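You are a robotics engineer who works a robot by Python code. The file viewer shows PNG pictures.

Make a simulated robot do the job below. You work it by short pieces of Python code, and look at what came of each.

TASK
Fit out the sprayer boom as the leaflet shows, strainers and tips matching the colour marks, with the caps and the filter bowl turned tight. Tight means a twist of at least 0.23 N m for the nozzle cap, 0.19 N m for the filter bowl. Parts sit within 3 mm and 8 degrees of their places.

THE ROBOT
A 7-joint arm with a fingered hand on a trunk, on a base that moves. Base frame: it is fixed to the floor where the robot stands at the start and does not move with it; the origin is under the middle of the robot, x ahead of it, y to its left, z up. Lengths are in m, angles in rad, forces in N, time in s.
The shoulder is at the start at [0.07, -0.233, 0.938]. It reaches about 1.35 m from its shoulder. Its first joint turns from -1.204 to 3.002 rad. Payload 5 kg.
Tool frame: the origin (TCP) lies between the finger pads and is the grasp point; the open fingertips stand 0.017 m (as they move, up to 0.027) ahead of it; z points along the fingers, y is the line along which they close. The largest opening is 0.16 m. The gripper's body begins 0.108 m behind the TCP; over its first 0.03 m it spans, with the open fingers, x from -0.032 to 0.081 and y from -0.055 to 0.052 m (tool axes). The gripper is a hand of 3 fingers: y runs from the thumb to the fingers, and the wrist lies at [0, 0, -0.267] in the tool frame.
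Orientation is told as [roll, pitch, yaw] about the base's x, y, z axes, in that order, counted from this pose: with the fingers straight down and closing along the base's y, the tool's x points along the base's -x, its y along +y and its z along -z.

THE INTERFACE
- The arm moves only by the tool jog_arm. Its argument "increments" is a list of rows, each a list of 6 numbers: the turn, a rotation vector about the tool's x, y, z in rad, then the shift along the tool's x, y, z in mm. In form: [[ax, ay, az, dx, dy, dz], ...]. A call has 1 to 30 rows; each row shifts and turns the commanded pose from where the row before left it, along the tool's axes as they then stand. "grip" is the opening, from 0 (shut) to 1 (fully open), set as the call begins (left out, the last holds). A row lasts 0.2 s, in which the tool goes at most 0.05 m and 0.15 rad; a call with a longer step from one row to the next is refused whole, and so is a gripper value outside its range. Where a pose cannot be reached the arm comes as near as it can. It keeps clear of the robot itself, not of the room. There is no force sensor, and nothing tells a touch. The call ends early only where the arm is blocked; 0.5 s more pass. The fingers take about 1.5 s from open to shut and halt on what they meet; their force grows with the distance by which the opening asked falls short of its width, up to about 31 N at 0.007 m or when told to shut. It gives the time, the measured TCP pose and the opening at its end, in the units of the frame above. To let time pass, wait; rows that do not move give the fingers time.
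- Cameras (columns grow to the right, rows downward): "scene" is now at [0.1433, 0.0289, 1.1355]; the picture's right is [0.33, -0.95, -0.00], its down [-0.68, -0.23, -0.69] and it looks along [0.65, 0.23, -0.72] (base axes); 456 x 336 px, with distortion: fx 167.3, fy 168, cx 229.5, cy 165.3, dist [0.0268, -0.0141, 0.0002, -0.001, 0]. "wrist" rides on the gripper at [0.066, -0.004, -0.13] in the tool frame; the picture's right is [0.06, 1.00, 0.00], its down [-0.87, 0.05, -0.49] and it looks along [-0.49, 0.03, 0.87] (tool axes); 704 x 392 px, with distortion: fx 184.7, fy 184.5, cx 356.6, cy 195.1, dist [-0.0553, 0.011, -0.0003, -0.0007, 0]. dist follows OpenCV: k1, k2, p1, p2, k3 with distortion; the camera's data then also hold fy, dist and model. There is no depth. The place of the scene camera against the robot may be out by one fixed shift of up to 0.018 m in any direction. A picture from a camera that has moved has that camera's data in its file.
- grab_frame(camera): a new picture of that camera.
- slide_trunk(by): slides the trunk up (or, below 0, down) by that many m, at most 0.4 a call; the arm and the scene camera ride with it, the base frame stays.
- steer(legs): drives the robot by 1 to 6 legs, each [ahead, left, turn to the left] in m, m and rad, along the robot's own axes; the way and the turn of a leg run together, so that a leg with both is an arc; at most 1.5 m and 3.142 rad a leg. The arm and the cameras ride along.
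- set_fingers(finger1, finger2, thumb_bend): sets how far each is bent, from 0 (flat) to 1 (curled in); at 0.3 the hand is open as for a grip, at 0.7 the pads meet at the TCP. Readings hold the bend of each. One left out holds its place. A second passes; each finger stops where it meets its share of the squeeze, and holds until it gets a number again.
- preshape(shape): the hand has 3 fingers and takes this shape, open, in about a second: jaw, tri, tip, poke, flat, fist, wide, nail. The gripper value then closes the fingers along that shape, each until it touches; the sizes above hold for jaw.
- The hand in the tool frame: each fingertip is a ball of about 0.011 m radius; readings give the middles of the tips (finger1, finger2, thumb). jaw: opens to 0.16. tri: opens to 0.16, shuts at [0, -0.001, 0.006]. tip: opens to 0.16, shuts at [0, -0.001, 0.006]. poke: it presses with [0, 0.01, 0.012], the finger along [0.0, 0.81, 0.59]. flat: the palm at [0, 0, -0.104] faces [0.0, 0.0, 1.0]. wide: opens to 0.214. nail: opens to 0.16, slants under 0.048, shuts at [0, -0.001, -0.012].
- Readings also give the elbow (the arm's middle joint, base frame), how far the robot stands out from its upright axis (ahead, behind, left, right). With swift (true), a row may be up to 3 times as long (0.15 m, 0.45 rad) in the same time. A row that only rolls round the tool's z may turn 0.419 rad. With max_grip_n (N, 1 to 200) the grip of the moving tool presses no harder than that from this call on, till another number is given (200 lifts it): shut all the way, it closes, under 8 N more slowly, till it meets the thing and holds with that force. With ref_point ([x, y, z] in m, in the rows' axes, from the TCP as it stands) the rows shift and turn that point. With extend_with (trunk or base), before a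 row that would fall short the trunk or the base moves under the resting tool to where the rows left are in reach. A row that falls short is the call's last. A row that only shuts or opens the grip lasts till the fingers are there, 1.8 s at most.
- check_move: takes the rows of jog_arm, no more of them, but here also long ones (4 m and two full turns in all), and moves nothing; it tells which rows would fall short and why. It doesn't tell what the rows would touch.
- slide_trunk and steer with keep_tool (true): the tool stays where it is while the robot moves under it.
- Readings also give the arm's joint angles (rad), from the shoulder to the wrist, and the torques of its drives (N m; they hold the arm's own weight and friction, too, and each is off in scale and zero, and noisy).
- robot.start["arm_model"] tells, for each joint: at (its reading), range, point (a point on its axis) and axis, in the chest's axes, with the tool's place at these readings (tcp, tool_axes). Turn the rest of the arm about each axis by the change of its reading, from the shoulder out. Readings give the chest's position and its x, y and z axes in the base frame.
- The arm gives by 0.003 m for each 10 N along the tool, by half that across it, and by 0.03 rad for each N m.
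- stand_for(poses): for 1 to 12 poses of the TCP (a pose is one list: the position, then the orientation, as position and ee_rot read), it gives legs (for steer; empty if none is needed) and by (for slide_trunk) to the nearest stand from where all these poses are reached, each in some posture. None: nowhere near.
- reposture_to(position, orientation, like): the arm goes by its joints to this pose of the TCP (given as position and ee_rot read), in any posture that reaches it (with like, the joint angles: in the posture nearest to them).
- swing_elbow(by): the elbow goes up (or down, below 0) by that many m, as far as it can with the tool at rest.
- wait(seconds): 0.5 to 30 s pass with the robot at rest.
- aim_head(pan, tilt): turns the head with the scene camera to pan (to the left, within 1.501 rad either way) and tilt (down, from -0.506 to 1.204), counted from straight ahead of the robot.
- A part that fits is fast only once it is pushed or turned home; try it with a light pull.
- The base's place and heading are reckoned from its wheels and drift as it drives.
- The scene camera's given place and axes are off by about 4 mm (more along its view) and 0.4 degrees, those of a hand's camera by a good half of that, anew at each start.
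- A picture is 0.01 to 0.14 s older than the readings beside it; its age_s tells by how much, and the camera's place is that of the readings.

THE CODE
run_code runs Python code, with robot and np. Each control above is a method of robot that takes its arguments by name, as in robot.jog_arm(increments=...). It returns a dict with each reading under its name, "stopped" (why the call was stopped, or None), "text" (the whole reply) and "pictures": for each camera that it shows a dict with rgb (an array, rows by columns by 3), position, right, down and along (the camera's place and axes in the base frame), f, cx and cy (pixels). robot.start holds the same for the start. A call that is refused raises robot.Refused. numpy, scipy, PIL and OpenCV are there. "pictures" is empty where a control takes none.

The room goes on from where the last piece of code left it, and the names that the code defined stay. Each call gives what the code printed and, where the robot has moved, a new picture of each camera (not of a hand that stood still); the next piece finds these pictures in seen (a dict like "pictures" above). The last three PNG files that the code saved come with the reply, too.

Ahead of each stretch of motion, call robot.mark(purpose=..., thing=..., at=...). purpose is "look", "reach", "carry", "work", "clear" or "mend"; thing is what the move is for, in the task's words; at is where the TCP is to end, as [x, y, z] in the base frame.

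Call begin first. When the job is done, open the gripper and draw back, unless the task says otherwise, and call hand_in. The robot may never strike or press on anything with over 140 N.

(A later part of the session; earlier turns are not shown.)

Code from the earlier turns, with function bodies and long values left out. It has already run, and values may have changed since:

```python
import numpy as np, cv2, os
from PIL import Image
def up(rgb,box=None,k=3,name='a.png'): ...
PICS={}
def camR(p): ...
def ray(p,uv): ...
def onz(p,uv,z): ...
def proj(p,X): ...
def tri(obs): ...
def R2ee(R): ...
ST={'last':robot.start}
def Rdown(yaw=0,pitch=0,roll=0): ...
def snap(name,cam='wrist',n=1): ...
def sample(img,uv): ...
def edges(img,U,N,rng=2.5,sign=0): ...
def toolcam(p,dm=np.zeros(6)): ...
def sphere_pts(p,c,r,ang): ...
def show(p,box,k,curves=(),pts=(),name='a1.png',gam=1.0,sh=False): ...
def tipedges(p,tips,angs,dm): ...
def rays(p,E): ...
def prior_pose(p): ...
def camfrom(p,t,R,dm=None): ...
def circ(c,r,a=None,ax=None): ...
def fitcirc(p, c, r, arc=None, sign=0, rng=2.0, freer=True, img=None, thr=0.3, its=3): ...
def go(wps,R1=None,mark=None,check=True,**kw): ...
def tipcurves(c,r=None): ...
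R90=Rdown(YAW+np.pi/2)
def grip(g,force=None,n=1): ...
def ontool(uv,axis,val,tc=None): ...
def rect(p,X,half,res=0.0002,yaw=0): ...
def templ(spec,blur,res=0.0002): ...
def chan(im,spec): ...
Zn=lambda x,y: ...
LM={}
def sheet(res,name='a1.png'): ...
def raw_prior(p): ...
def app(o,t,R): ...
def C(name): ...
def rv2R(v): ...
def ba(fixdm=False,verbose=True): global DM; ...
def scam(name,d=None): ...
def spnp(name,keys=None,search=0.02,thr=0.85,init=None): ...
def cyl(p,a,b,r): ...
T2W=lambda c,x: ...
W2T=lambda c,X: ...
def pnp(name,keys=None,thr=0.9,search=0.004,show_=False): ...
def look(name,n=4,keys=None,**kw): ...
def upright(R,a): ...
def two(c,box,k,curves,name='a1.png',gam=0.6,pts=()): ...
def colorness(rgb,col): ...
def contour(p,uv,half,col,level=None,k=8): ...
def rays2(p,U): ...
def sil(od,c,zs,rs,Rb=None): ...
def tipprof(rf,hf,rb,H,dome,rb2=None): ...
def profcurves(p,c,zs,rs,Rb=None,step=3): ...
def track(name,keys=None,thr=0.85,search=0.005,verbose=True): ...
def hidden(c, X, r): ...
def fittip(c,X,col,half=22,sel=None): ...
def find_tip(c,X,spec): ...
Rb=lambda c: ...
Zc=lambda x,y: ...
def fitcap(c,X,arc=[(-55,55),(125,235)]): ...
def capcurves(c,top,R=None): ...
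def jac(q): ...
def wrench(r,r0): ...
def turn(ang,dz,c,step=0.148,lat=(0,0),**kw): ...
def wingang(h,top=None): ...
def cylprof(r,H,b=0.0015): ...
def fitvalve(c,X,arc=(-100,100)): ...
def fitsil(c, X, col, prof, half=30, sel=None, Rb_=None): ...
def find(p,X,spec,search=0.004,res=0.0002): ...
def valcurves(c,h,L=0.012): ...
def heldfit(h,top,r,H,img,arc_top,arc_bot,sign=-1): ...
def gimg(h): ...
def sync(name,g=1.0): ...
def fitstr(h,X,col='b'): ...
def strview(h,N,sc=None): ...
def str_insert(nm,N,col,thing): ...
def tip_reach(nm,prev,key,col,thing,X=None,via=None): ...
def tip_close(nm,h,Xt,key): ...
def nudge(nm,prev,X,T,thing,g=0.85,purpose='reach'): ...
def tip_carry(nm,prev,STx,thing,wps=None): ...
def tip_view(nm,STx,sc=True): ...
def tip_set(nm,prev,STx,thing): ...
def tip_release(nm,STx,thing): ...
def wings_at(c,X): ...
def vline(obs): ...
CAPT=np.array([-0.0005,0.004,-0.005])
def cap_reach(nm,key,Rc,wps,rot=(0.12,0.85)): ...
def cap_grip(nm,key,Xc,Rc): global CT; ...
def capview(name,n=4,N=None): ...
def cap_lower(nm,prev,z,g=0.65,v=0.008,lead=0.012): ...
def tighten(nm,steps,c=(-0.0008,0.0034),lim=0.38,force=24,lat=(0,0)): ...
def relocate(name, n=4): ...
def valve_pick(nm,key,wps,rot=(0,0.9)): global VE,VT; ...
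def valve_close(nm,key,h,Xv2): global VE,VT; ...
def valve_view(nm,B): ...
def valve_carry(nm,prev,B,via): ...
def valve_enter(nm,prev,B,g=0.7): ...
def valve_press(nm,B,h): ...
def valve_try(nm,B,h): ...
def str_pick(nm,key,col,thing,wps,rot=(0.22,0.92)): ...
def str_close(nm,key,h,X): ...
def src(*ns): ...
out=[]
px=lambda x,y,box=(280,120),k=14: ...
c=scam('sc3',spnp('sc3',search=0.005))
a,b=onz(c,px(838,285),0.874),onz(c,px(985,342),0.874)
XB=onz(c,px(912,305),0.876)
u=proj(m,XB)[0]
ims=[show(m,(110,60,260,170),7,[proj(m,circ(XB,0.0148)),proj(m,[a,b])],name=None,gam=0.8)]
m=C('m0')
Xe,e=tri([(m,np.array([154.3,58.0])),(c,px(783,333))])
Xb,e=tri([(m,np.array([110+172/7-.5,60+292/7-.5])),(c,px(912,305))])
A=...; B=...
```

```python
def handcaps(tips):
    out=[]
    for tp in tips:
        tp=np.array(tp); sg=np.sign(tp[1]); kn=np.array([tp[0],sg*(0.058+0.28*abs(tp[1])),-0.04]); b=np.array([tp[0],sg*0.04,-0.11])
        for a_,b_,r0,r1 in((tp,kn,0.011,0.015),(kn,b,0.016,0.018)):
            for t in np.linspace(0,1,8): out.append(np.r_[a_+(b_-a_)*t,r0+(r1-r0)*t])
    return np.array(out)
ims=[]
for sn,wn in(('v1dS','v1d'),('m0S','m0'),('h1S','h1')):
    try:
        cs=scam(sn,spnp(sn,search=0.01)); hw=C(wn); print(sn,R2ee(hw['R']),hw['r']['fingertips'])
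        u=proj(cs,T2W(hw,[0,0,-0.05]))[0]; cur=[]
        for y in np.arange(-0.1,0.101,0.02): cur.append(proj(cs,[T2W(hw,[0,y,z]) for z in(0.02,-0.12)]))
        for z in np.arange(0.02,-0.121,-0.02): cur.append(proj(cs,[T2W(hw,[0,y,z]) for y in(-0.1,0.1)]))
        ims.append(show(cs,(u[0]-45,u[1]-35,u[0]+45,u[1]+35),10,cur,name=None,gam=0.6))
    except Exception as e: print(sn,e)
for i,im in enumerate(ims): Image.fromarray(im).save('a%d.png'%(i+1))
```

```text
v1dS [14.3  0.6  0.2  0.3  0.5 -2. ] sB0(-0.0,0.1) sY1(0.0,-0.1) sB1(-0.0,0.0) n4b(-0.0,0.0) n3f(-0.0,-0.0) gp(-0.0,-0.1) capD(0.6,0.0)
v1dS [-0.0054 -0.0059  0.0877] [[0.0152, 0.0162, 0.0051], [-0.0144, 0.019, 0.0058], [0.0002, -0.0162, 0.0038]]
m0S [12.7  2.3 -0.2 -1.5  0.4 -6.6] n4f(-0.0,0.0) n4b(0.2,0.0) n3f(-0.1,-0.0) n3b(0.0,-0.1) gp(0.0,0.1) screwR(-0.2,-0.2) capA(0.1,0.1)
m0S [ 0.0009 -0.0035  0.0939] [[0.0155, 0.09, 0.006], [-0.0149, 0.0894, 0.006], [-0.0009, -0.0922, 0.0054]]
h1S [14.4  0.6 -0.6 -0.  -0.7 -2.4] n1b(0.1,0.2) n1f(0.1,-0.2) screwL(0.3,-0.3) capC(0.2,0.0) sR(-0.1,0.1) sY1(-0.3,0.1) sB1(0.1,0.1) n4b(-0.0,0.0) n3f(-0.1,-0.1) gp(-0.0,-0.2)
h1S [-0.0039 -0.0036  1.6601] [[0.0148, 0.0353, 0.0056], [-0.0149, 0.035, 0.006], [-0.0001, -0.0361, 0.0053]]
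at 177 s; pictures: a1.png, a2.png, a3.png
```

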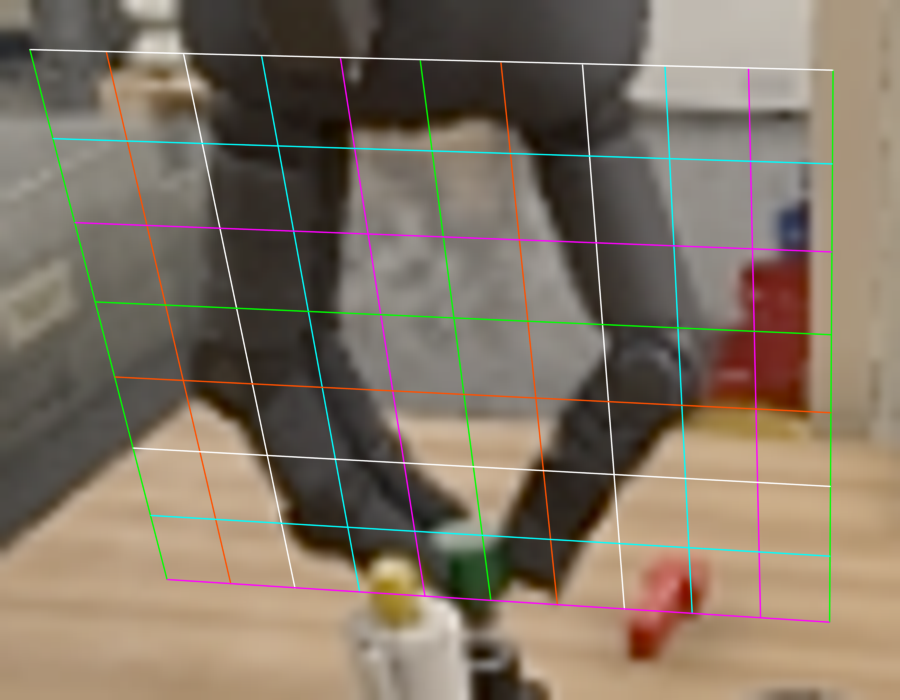

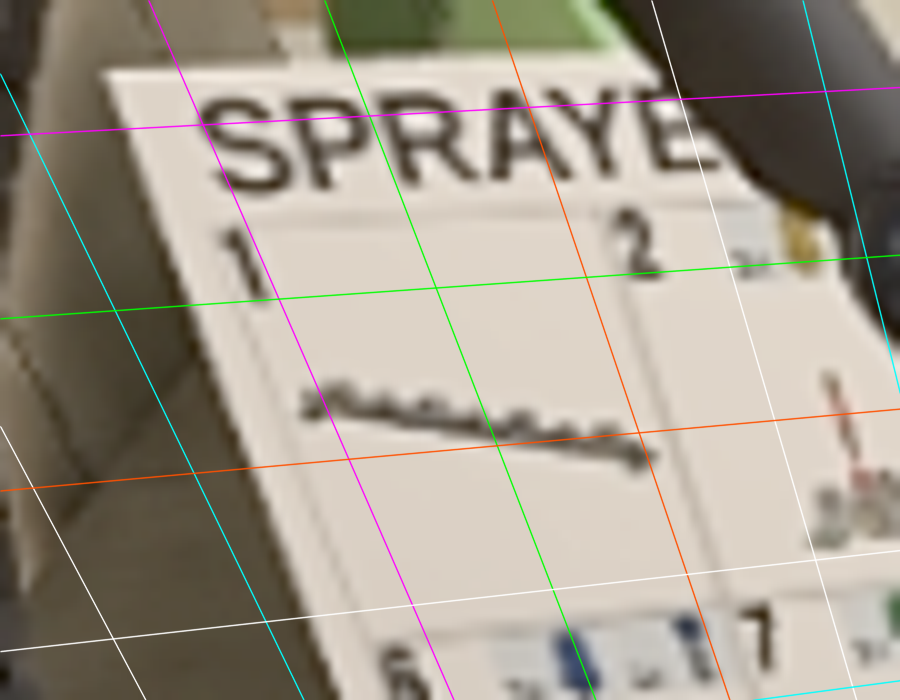

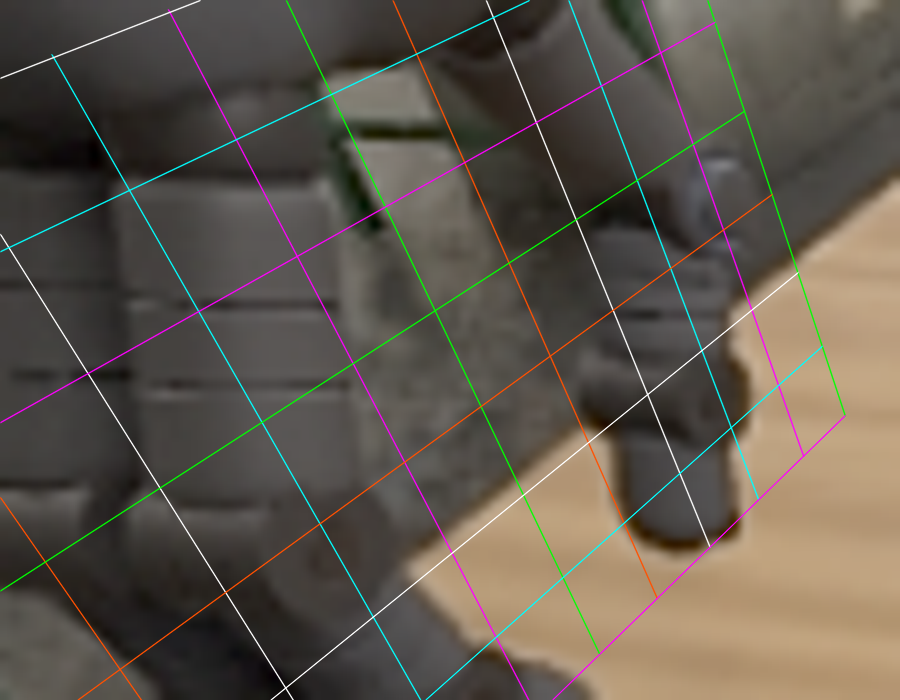

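```python
LM['capB']=[np.array([0.491,-0.3137,0.876]),LM['capA'][1]]
h=sync('t3g',0.6); Rc=Rdown(np.radians(23)); print(np.round(Rdown(np.radians(95))-R90,3).max())
h,Xc=cap_reach('c3','capB',Rc,[h['t']+[0,0,0.045],np.array([0.45,-0.15,1.0]),np.array([0.492,-0.318,0.965])],rot=(0.1,0.8))
up(h['rgb'],None,2,'a2.png')
```

```text
0.002
t 180.3 pos [ 0.4901 -0.3209  0.9083] rot [-0.004, 0.002, 0.397] w 0.0434 | meas-cmd mm [-2.  -3.3  2.3] mrad [-4.  0. -4.] stopped None
   q [2.491, 0.831, -2.503, 1.765, -1.297, 0.515, 0.319] tau [35.06, -21.74, 13.57, -7.53, -0.12, -0.18, -0.39]
  pnp [-0.7  1.2 -0.1 -0.4 -0.4  1.8] n4b(0.4,-0.4) lab4(-0.2,0.0) capB(0.0,0.2)
c3a est [ 0.4897 -0.3183  0.9076] [-0.0035  0.0018  0.3988] est-cmd [-2.4 -0.7  1.6] [-4.  0. -3.]
[ 0.491  -0.3137  0.876 ] 0.006131115373288594 0.06524733870857542 [-0.003   0.0039  0.0316] wings 34.0
at 180 s; pictures: scene, wrist, a1.png, a2.png
```

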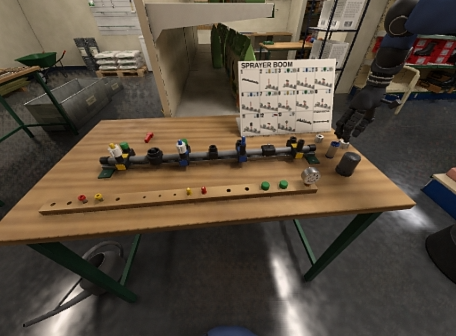

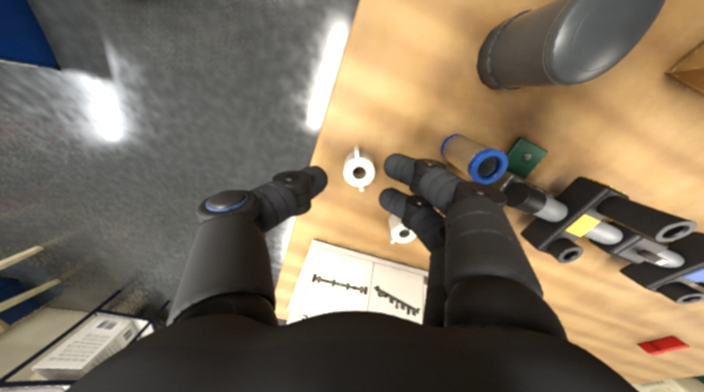

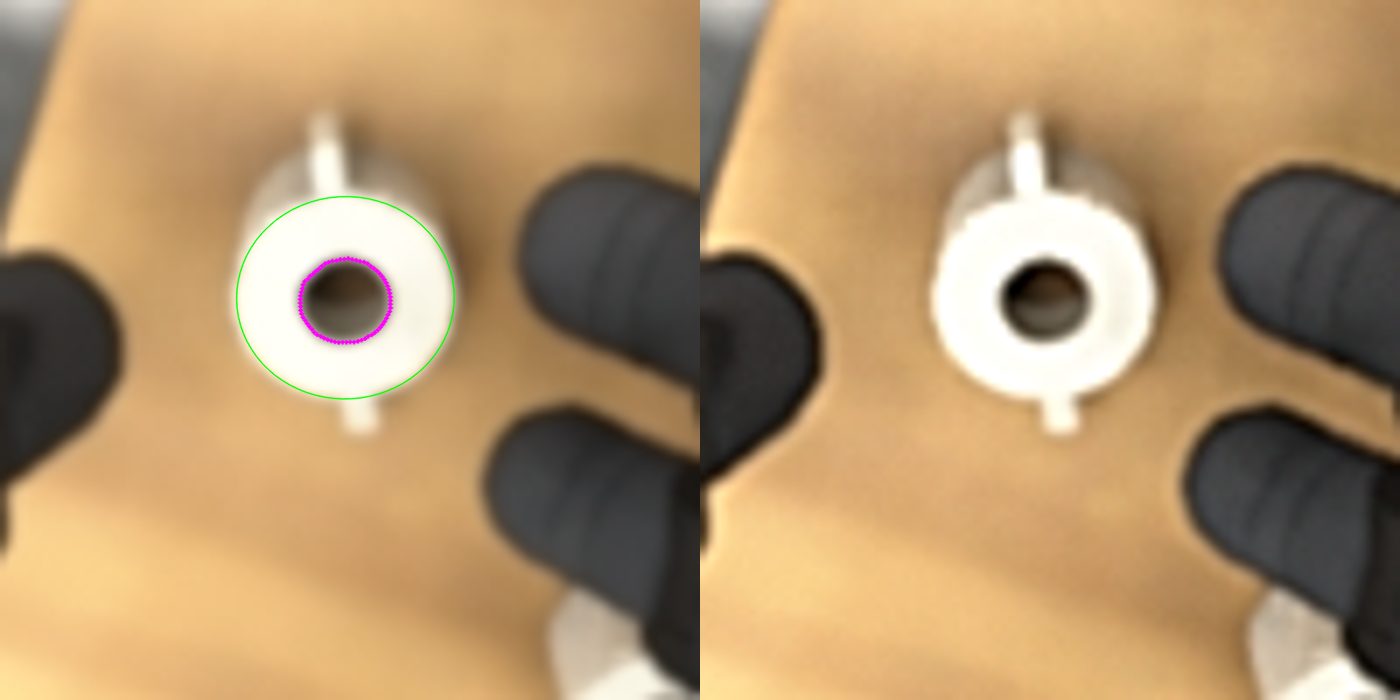

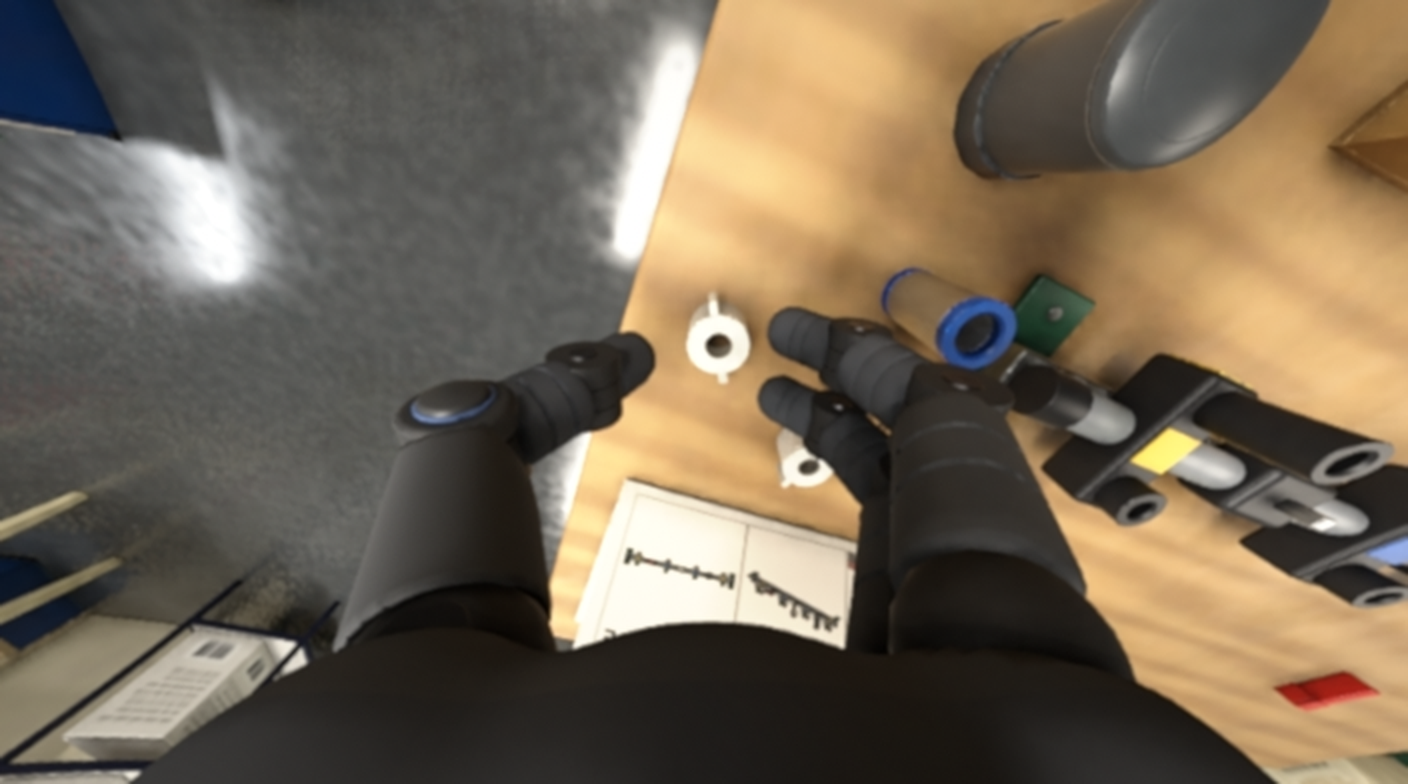

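```python
o,d=ray(h,np.array([506.,197.])); o=W2T(h,o); d=h['R'].T@d
for z in(-0.035,-0.042,-0.05): print('knuckle edge',o+d*(z-o[2])/d[2])
Xe,e=tri([(C('m0'),np.array([154.3,58.0])),(h,np.array([488.0,165.3]))]); print('element top',Xe,e)
print('element in hand at grasp',Rc.T@(Xe-(Xc-Rc@CAPT)))
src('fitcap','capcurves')
```

```text
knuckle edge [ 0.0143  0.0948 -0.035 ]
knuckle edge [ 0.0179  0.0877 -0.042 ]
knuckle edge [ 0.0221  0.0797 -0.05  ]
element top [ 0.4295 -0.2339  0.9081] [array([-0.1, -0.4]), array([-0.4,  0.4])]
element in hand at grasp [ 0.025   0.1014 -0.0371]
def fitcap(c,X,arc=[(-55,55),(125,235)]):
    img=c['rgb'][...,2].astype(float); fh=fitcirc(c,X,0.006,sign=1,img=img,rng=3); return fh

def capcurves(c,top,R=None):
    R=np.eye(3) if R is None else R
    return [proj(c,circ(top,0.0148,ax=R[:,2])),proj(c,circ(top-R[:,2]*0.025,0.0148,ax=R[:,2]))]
at 180 s; pictures: none, as the robot has not moved
```

```python
h=cap_grip('c3','capB',Xc,Rc); up(h['rgb'],None,2,'a2.png')
```

```text
t 181.5 pos [ 0.4943 -0.318   0.8707] rot [-0.004, 0.0, 0.397] w 0.0375 | meas-cmd mm [ 2.2 -0.5 -0.3] mrad [-4. -2. -4.] stopped None
   q [2.417, 0.86, -2.456, 1.775, -1.293, 0.456, 0.335] tau [36.05, -20.27, 13.46, -6.27, -0.1, -0.22, -0.44]
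  pnp [-0.2  0.8 -1.2 -0.4  0.2  0.2] capA(-0.0,-0.3) capB(0.1,0.2)
c3b est [ 0.4938 -0.3159  0.8693] [-0.004   0.0018  0.3977] est-cmd [ 1.7  1.6 -1.7] [-4.  0. -4.]
[ 0.491  -0.3137  0.876 ] [ 0.0018  0.0031 -0.0067]
t 183.0 pos [ 0.4943 -0.3182  0.8707] rot [-0.004, 0.0, 0.397] w 0.0182 | meas-cmd mm [ 2.2 -0.7 -0.3] mrad [-4. -2. -4.] stopped None
   q [2.419, 0.862, -2.457, 1.775, -1.293, 0.456, 0.335] tau [36.32, -20.67, 14.03, -6.64, -0.16, -0.21, -0.39]
   tips [[0.0146, 0.0201, 0.0066], [-0.0152, 0.0187, 0.0077], [0.0, -0.0221, 0.0047]] [0.65, 0.66, 0.65]
c3c no landmarks
c3c est [ 0.4939 -0.317   0.8705] [-0.0036  0.0011  0.3974] est-cmd [ 1.8  0.5 -0.5] [-4. -0. -4.]
[ 0.4927 -0.3153  0.876 ] 0.006235683595189026 [ 0.0004  0.002  -0.0055]
wing world 35  in hand 12
at 183 s; pictures: scene, wrist, a1.png, a2.png
```

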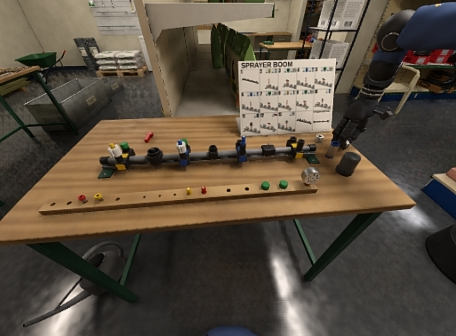

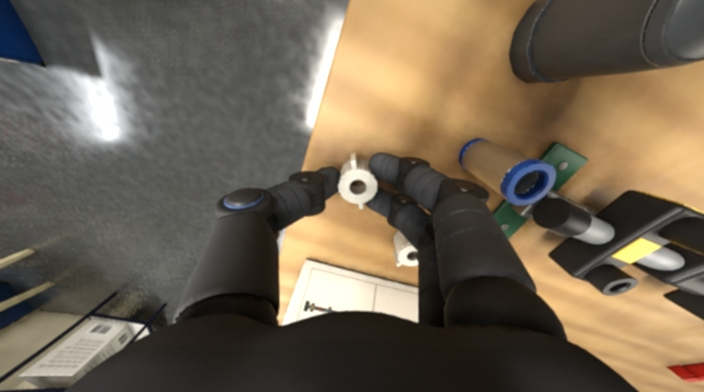

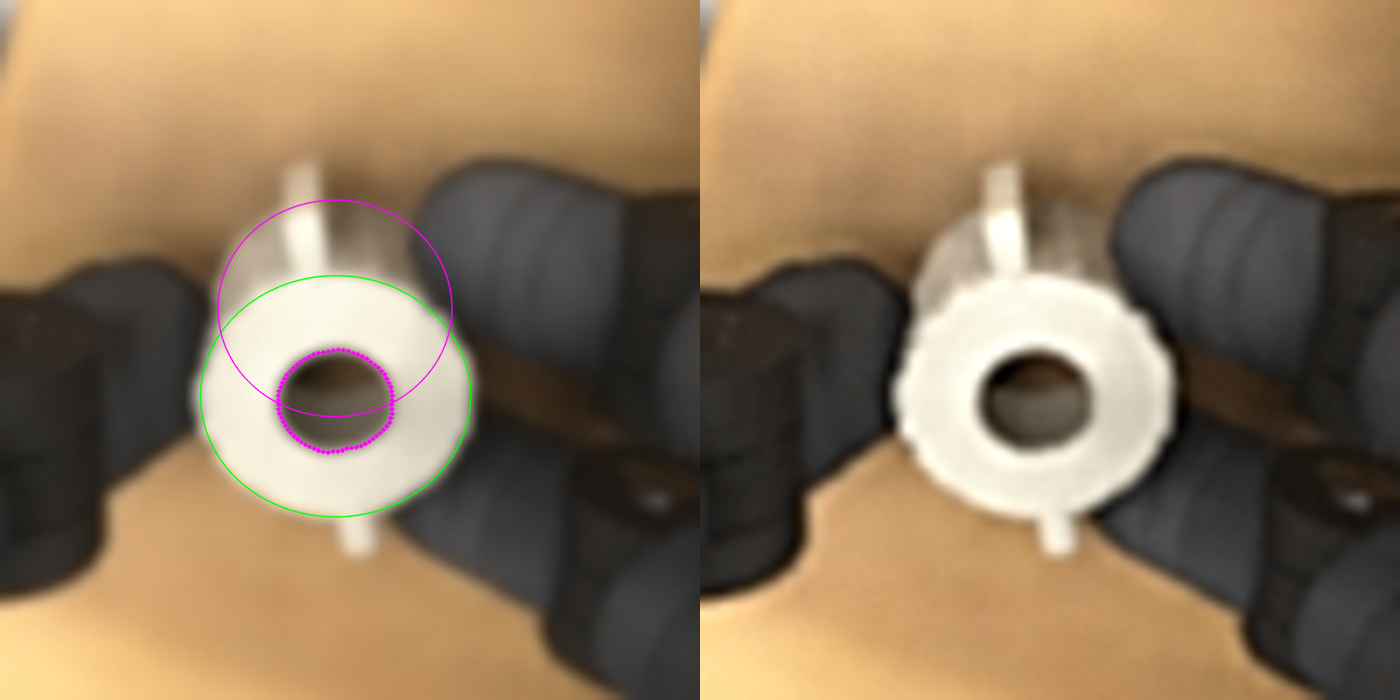

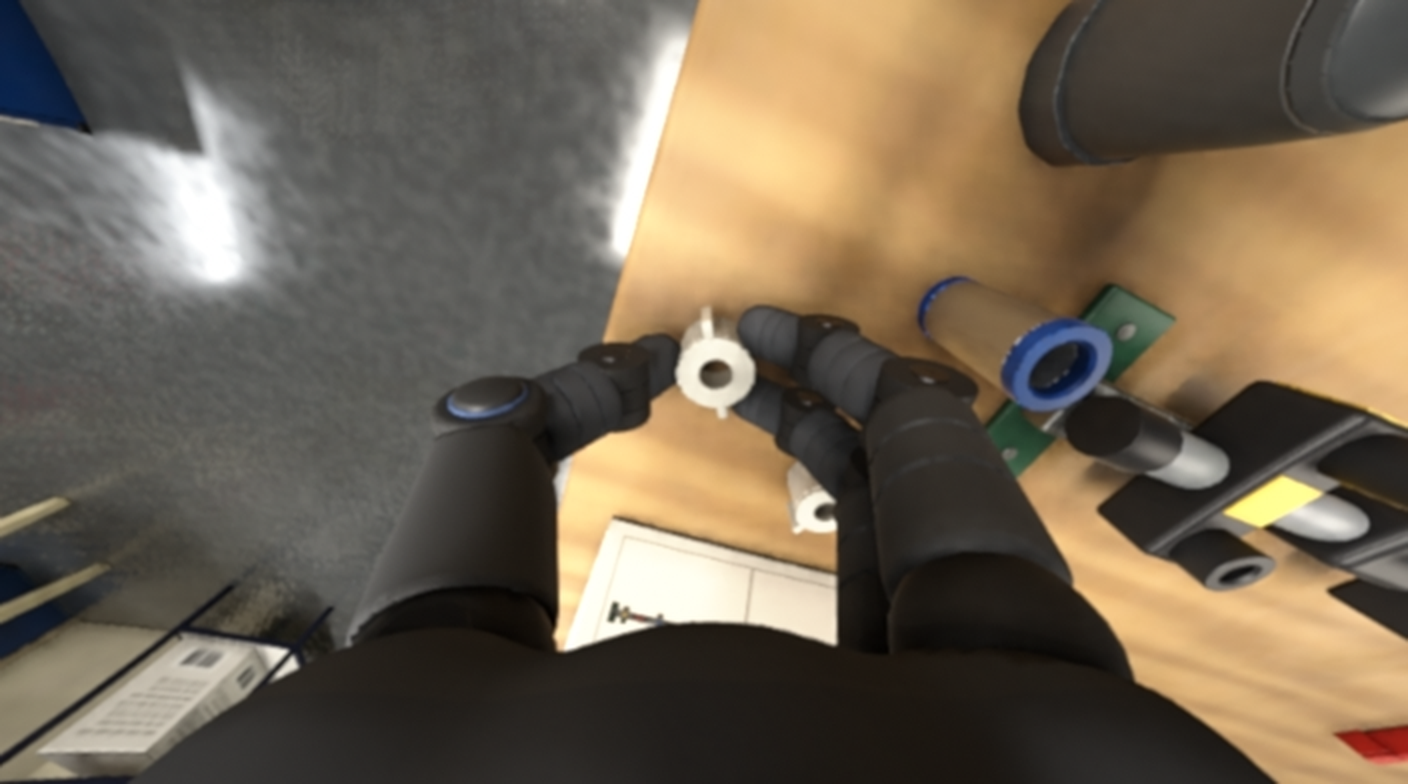

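```python
CT=np.array([0.0004,0.002,-0.0058]); NC=np.array([0.3876,0.1037,0.9403]); R1=Rdown(np.radians(80))
h=sync('c3b',0.5); tgt=np.r_[NC[:2],1.003]-R1@CT
r=go([h['t']+[0,0,0.1],np.array([0.45,-0.16,1.005]),tgt+[0.004,-0.03,0.014],tgt],R1,mark=('carry','nozzle cap'),v=0.04,rad=0.04,rot=(0.2,0.85))
h=capview('c3d'); wingang(h); print(r['fingertips'])
```

```text
t 186.4 pos [0.3873 0.1014 0.9968] rot [-0.004, 0.001, 1.398] w 0.0175 | meas-cmd mm [-2.3 -2.3 -0.4] mrad [-2. -4.  2.] stopped None
   q [2.454, 0.421, -2.03, 2.009, -1.176, 0.686, 0.134] tau [34.79, -0.65, 10.79, -9.93, -0.18, -0.2, -0.4]
  pnp [-0.9 -0.2  0.2 -0.  -0.1  1.8] n3b(0.2,0.1) gp(0.0,0.3) g3(-0.2,0.0) g4(-0.1,-0.3) lab3(0.2,-0.1)
c3d est [0.3875 0.1027 0.9974] [-0.0038  0.001   1.3991] est-cmd [-2.2 -1.1  0.2] [-2. -4.  3.]
cap in hand [ 0.36    1.8425 -5.7994] rms 0.27 cap - tube [-2.0221 -1.0402 62.8566] model [-2.1841 -1.0527 62.8566]
wing world 92  in hand 12
[[0.0146, 0.0201, 0.0066], [-0.0152, 0.0187, 0.0077], [0.0, -0.0221, 0.0047]]
at 186 s; pictures: scene, wrist, a1.png
```

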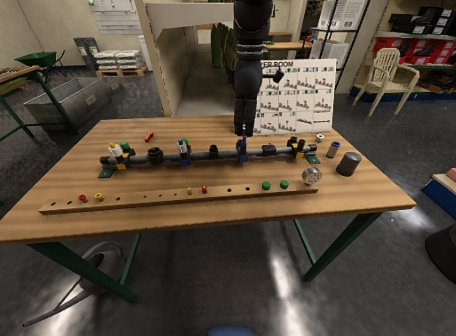

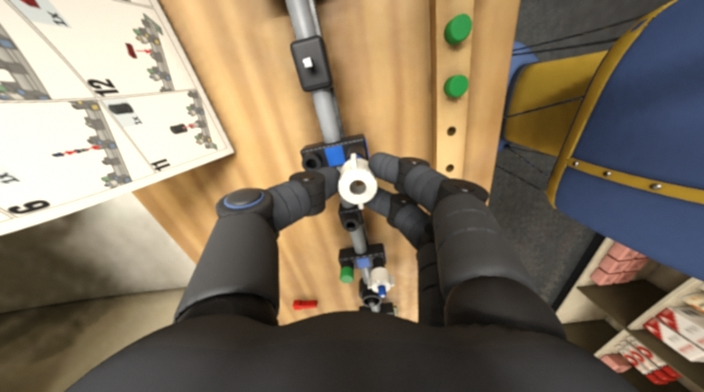

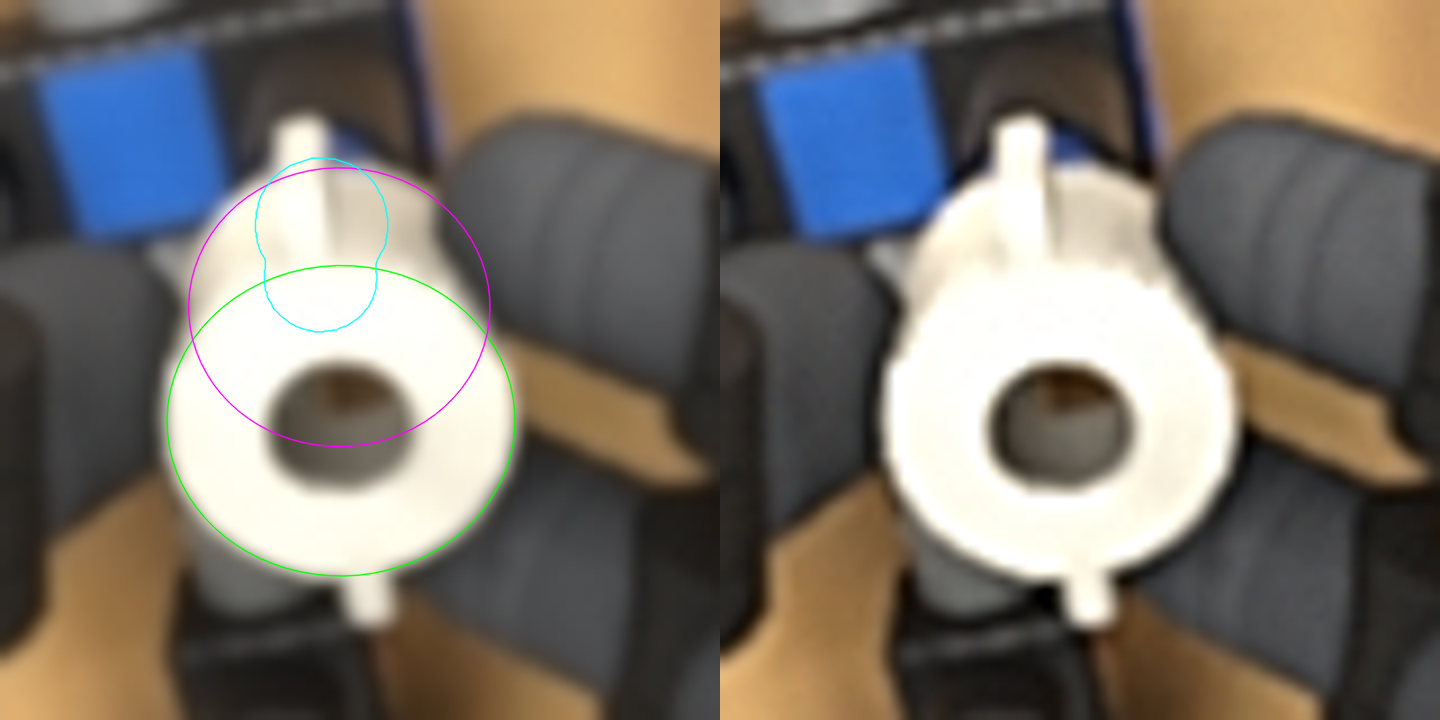

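```python
h=cap_lower('c3e','c3d',0.976); FREE=ST['last']
```

```text
t 187.6 pos [0.3895 0.1035 0.972 ] rot [-0.002, 0.0, 1.398] w 0.0175 | meas-cmd mm [-0.1 -0.2  1.8] mrad [-0. -2.  2.] stopped None
   q [2.421, 0.421, -2.04, 2.026, -1.152, 0.644, 0.154] tau [36.06, -0.95, 11.57, -9.48, -0.14, -0.29, -0.44]
  pnp [-0.6 -0.4 -0.3 -0.1 -0.2  0.9] gp(0.3,0.0) g3(-0.1,-0.1)
c3e est [0.3905 0.1037 0.9715] [-0.0017 -0.0008  1.3984] est-cmd [ 0.9 -0.   1.3] [ 0. -2.  2.]
cap in hand [ 0.4107  1.9057 -5.7998] rms 0.26 cap - tube [ 0.9876 -0.0667 36.9617] model [ 0.8966 -0.04   36.9617]
at 188 s; pictures: scene, wrist, a1.png
```

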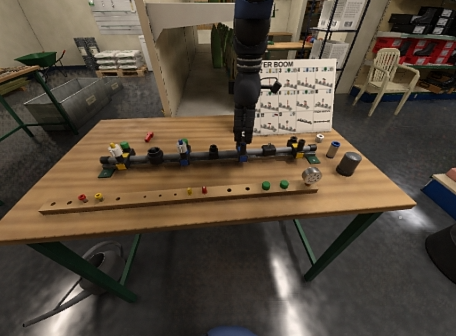

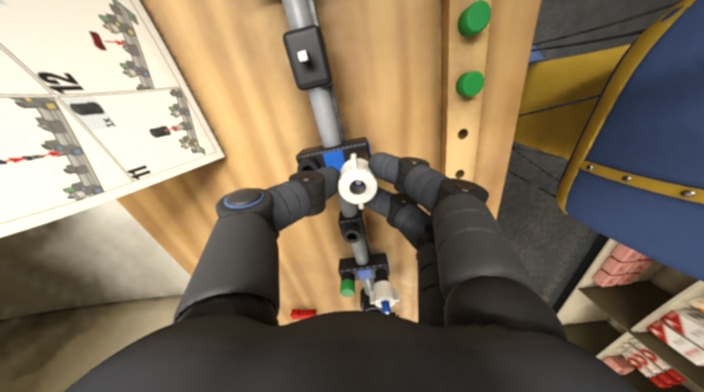

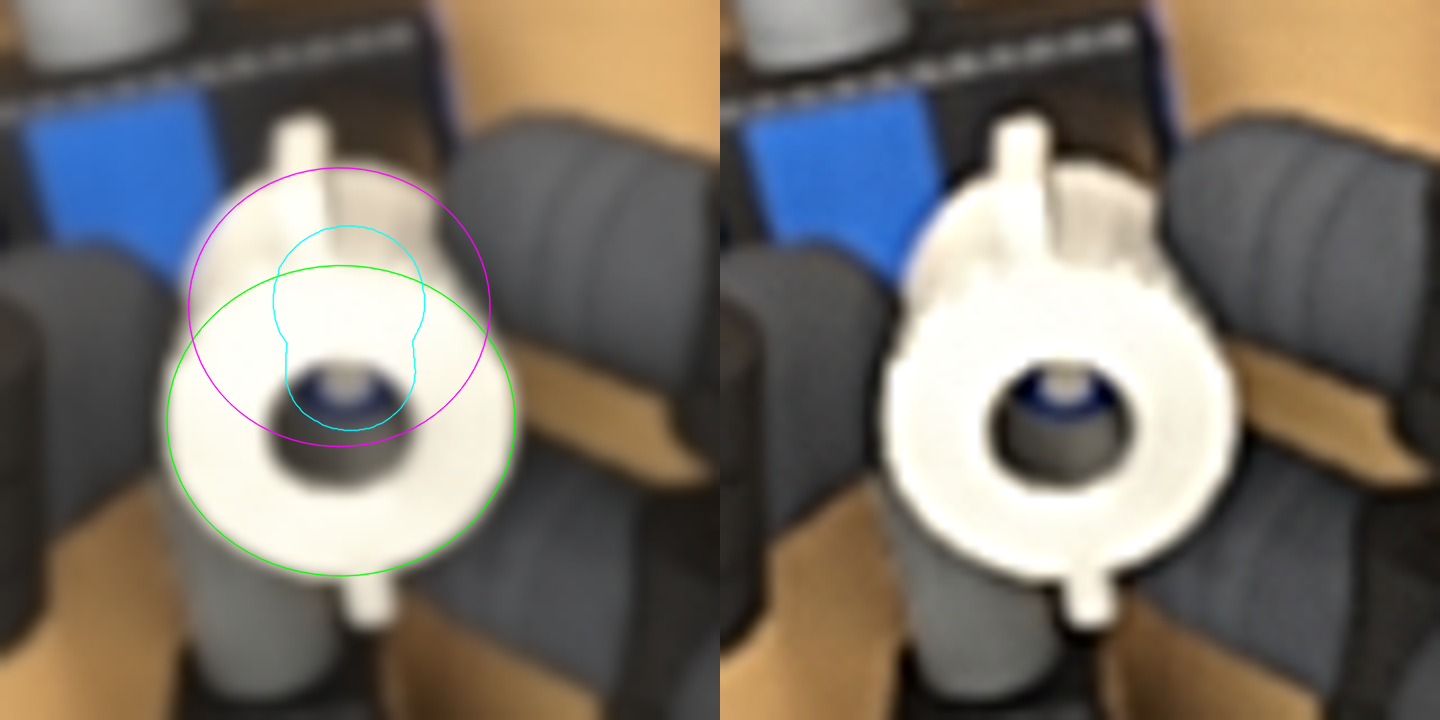

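```python
h=cap_lower('c3f','c3e',0.963,g=0.6,v=0.003); wrench(ST['last'],FREE); print(ST['last']['fingertips'])
```

```text
t 189.5 pos [0.3898 0.1025 0.9578] rot [-0.002, -0.002, 1.398] w 0.0179 | meas-cmd mm [ 0.2 -1.2  0.6] mrad [ 2. -2.  2.] stopped None
   q [2.409, 0.422, -2.049, 2.042, -1.136, 0.621, 0.169] tau [35.43, -1.64, 10.43, -9.72, -0.58, -0.21, -0.4]
  pnp [-0.5 -0.2 -0.6 -0.  -0.2  0.8] gp(0.3,-0.0) g3(-0.1,-0.1)
c3f est [0.3894 0.1033 0.9573] [-0.0015 -0.0026  1.3987] est-cmd [-0.3 -0.5  0.1] [ 2. -2.  2.]
cap in hand [ 0.4191  2.0591 -5.8001] rms 0.35 cap - tube [-0.3469 -0.5028 22.8264] model [-0.2854 -0.4941 22.8264]
   push N [ 0.7 -1.2 -0.5] twist(cw) 0.04
[[0.0146, 0.0201, 0.0066], [-0.0152, 0.0187, 0.0077], [0.0, -0.0207, 0.0046]]
at 189 s; pictures: scene, wrist, a1.png
```

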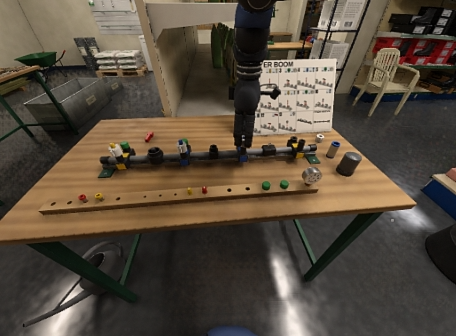

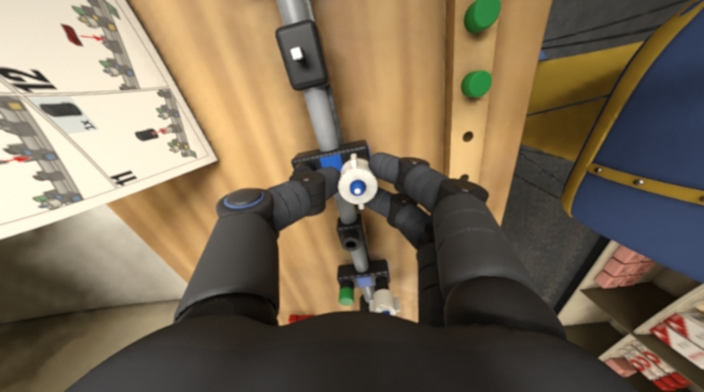

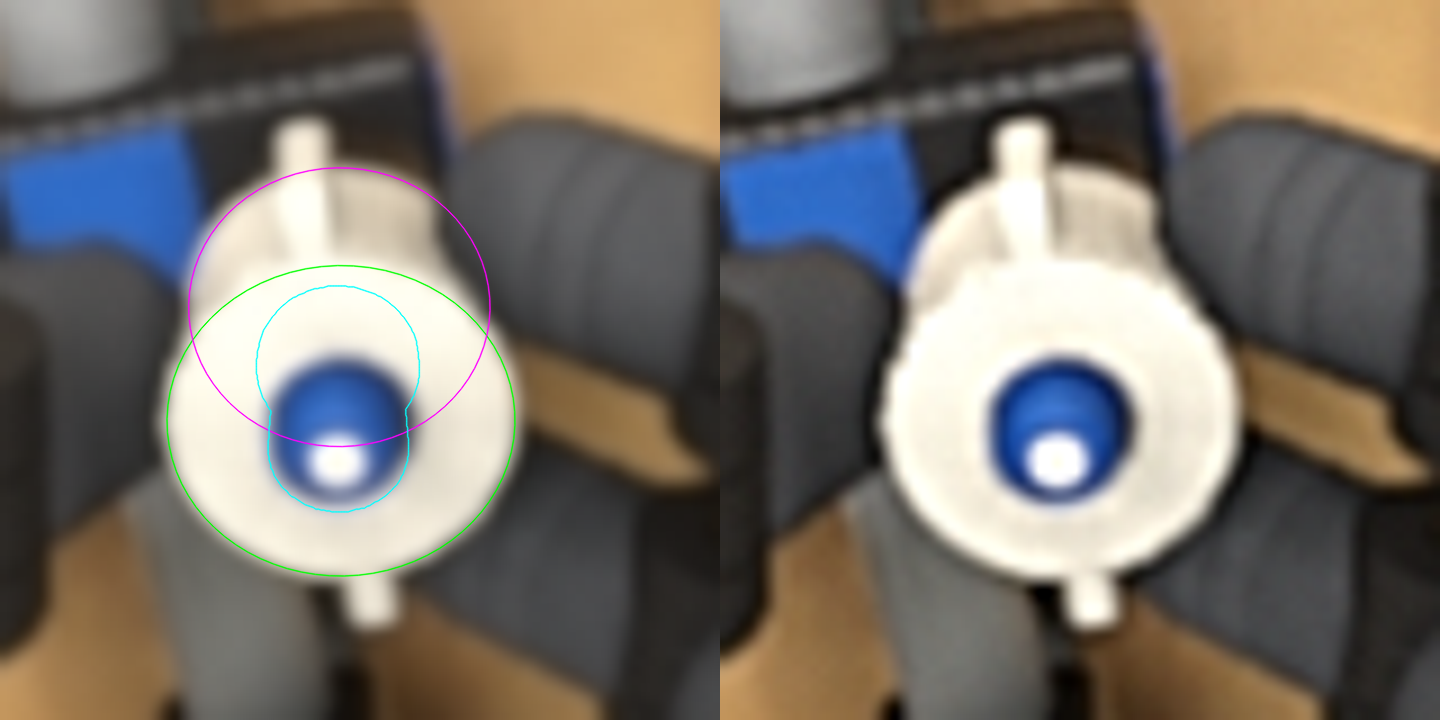

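```python
pc,_=ST['cmd']; gap=(T2W(h,CT)-NC)
r=go([pc+[-0.5*gap[0],-0.5*gap[1],-(gap[2]-0.0142)]],mark=('work','nozzle cap'),v=0.003); wrench(r,FREE)
h=capview('c3g'); wingang(h); print(r['fingertips'])
for n in('c2g','c2h','c2i0','c2i1'): print(n,C(n)['t'],PICS[n]['r']['joint torques'])
```

```text
t 190.7 pos [0.3896 0.1036 0.9496] rot [-0.002, -0.002, 1.398] w 0.0173 | meas-cmd mm [-0.2 -0.4  1. ] mrad [ 2. -2.  2.] stopped None
   q [2.398, 0.422, -2.049, 2.046, -1.133, 0.609, 0.175] tau [34.38, -0.25, 8.82, -7.65, -1.09, -0.18, -0.5]
   push N [-0.6 -3.3 -3.9] twist(cw) -0.06
  pnp [-1.2 -0.3 -0.2 -0.  -0.1  0.9] gp(0.3,0.0) g3(-0.1,-0.1)
c3g est [0.3894 0.1042 0.9497] [-0.0017 -0.0025  1.3985] est-cmd [-0.4  0.2  1.1] [ 2. -2.  2.]
cap in hand [ 0.0439  1.988  -5.7991] rms 0.29 cap - tube [-0.2145  0.7688 15.2046] model [-0.2874  0.42   15.2046]
wing world 93  in hand 13
[[0.0146, 0.0201, 0.0066], [-0.0152, 0.0187, 0.0077], [0.0, -0.0223, 0.0048]]
c2g [0.373  0.3016 0.9488] [27.75, 1.92, 8.08, -10.55, -0.58, 0.08, -0.45]
c2h [0.3696 0.2992 0.9471] [30.47, 1.54, 9.21, -9.7, -0.58, 0.88, -0.31]
c2i0 [0.3686 0.2992 0.9467] [30.02, 2.03, 9.08, -10.74, -0.96, 0.26, -0.18]
c2i1 [0.3676 0.3002 0.9467] [30.45, 2.35, 8.88, -10.73, -1.3, -0.02, -0.05]
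at 191 s; pictures: scene, wrist, a1.png
```

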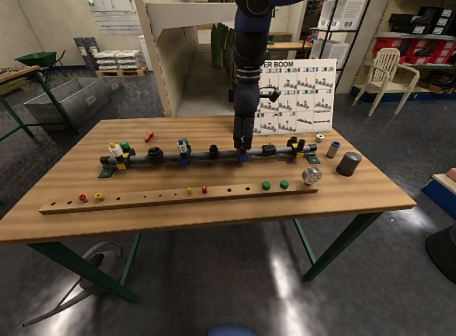

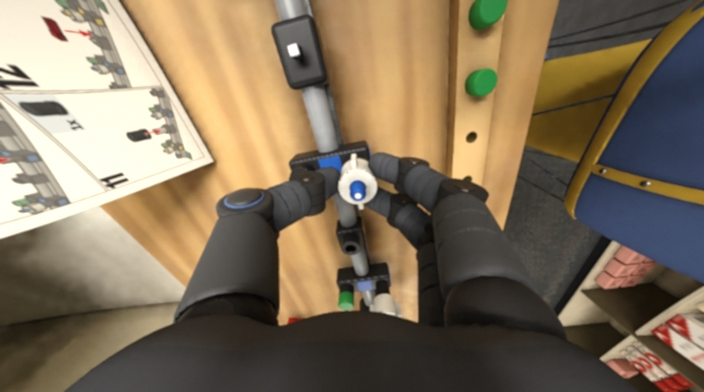

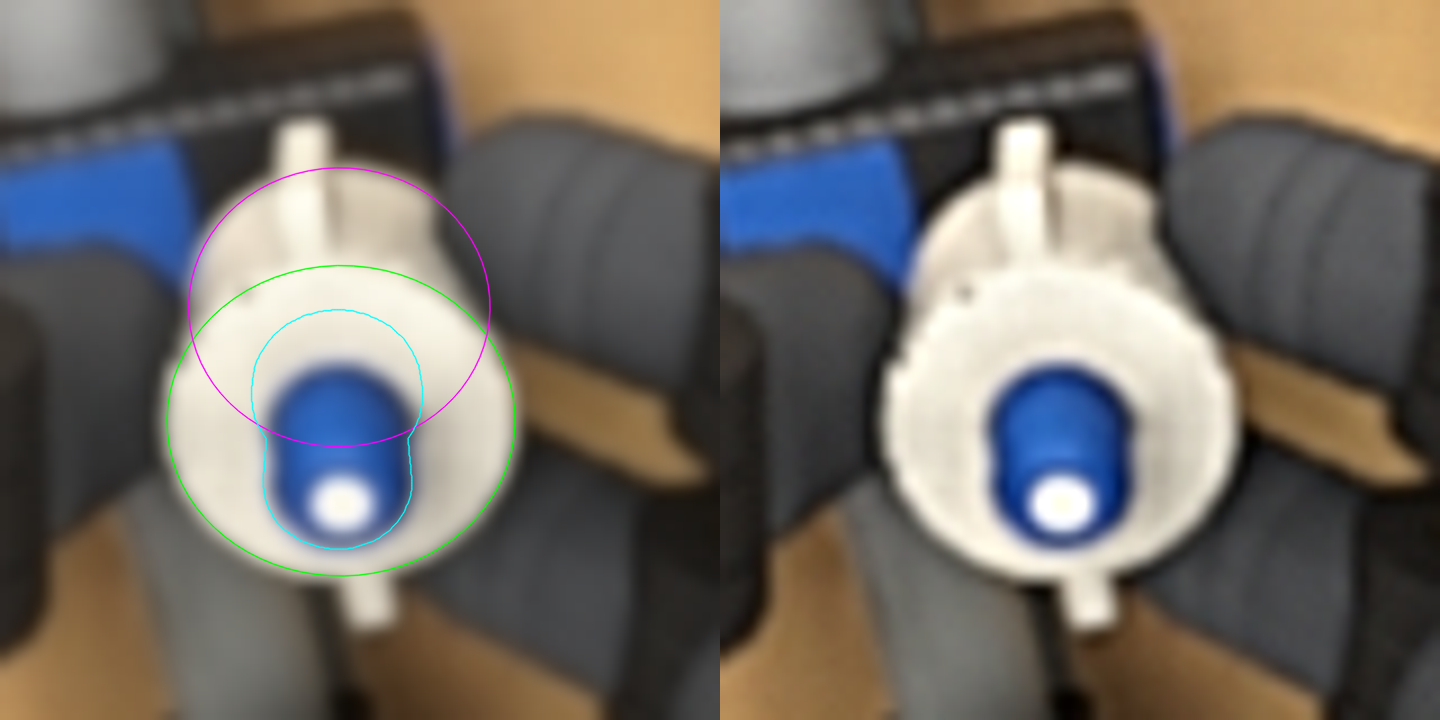

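```python
c2=C('c2g'); f2=fitcirc(c2,T2W(c2,[0,0.002,-0.006]),0.0148,arc=[(-70,-30),(30,70),(90,130),(230,270)],sign=-1,img=c2['rgb'][...,2].astype(float),freer=False); p2=W2T(c2,f2['c']); print('cap 2 in hand',p2)
piv=np.array([-0.0007,0.0033])+np.clip(np.array([0.0002,0.002])-p2[:2],-0.001,0.001); print(piv)
r=turn(1.48,0.0008,piv,grip=0,max_grip_n=16,lat=(0,-0.0005)); wrench(r,FREE); print('twist',r['joint torques'][6]+0.44)
h=capview('c3h'); wingang(h); print(r['fingertips'])
```

```text
cap 2 in hand [-0.0016  0.0031 -0.006 ]
[0.0003 0.0023]
t 193.2 pos [0.3878 0.1001 0.9482] rot [0.003, 0.0, -0.078] w 0.0187 | meas-cmd mm [ 0.2 -1.2  0.4] mrad [ 3. -0.  6.] stopped None
   q [2.32, 0.457, -1.946, 2.046, -1.241, 0.578, 1.628] tau [36.22, -1.12, 11.68, -8.54, -0.41, 0.04, -0.25]
   push N [-2.  -0.3  0. ] twist(cw) 0.19
twist 0.19
  pnp [-1.  -0.6 -0.7  0.3  0.  -1.4] n4f(-0.0,-0.1) n3b(-0.1,0.1) lab4(0.2,-0.1) screwR(-0.2,0.4) capA(-0.1,-0.1)
c3h est [0.3876 0.1014 0.9478] [ 0.0055  0.0004 -0.0796] est-cmd [0.  0.1 0. ] [ 6. -0.  4.]
cap in hand [-0.1955  2.6414 -5.7967] rms 0.38 cap - tube [ 0.4206  0.2786 13.3009] model [-0.224  -0.3133 13.3009]
wing world 11  in hand 16
[[0.0152, 0.02, 0.0061], [-0.0149, 0.0192, 0.006], [0.0004, -0.0205, 0.0038]]
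at 193 s; pictures: scene, wrist, a1.png
```

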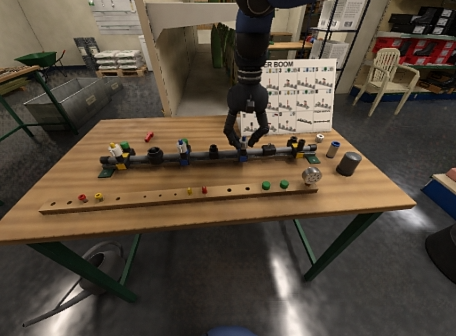

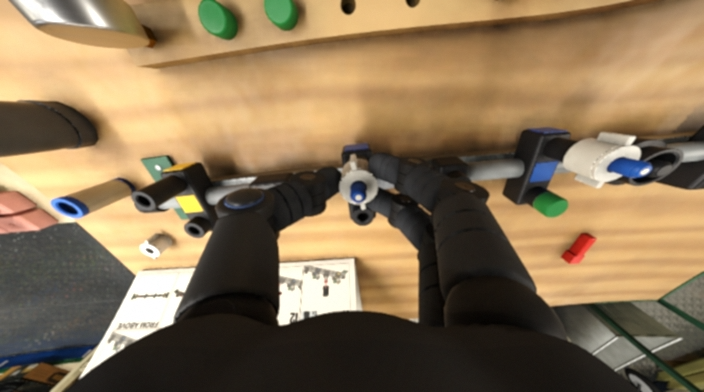

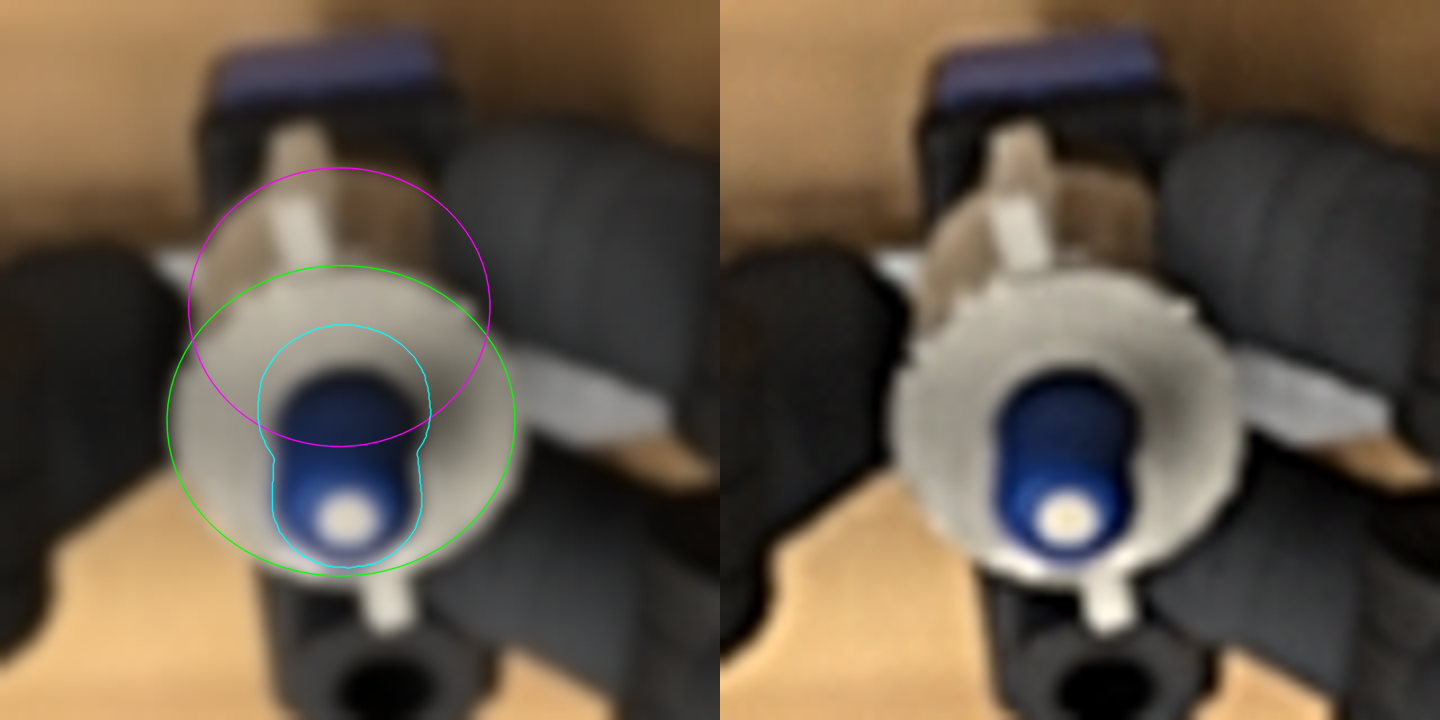

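```python
h=tighten('c3i',[0.2,0.1],c=(0.0,0.0027))
```

```text
t 194.4 pos [0.3875 0.1001 0.948 ] rot [0.007, 0.008, -0.277] w 0.0185 | meas-cmd mm [ 0.5 -1.3  0.2] mrad [9. 6. 7.] stopped None
   q [2.346, 0.45, -1.984, 2.047, -1.199, 0.592, 1.836] tau [37.65, 0.17, 11.09, -10.75, -1.52, -1.14, -0.03]
  pnp [-0.5 -0.2 -0.3  0.1  0.2 -0.2] n4f(0.0,-0.2) screwR(0.1,0.2) g3(0.2,0.0) g4(-0.4,0.0)
c3i0 est [0.3874 0.1007 0.9472] [ 0.0072  0.0085 -0.2778] est-cmd [ 0.4 -0.7 -0.5] [9. 6. 6.]
cap in hand [ 0.1457  2.7336 -5.7969] rms 0.28 cap - tube [ 0.4446 -0.3598 12.7628] model [-0.0012 -0.9955 12.7628]
wing world 2  in hand 18
== twist 0.41 [[0.0152, 0.0186, 0.0067], [-0.0149, 0.0192, 0.006], [0.0004, -0.0205, 0.0038]]
at 194 s; pictures: scene, wrist, a1.png
```

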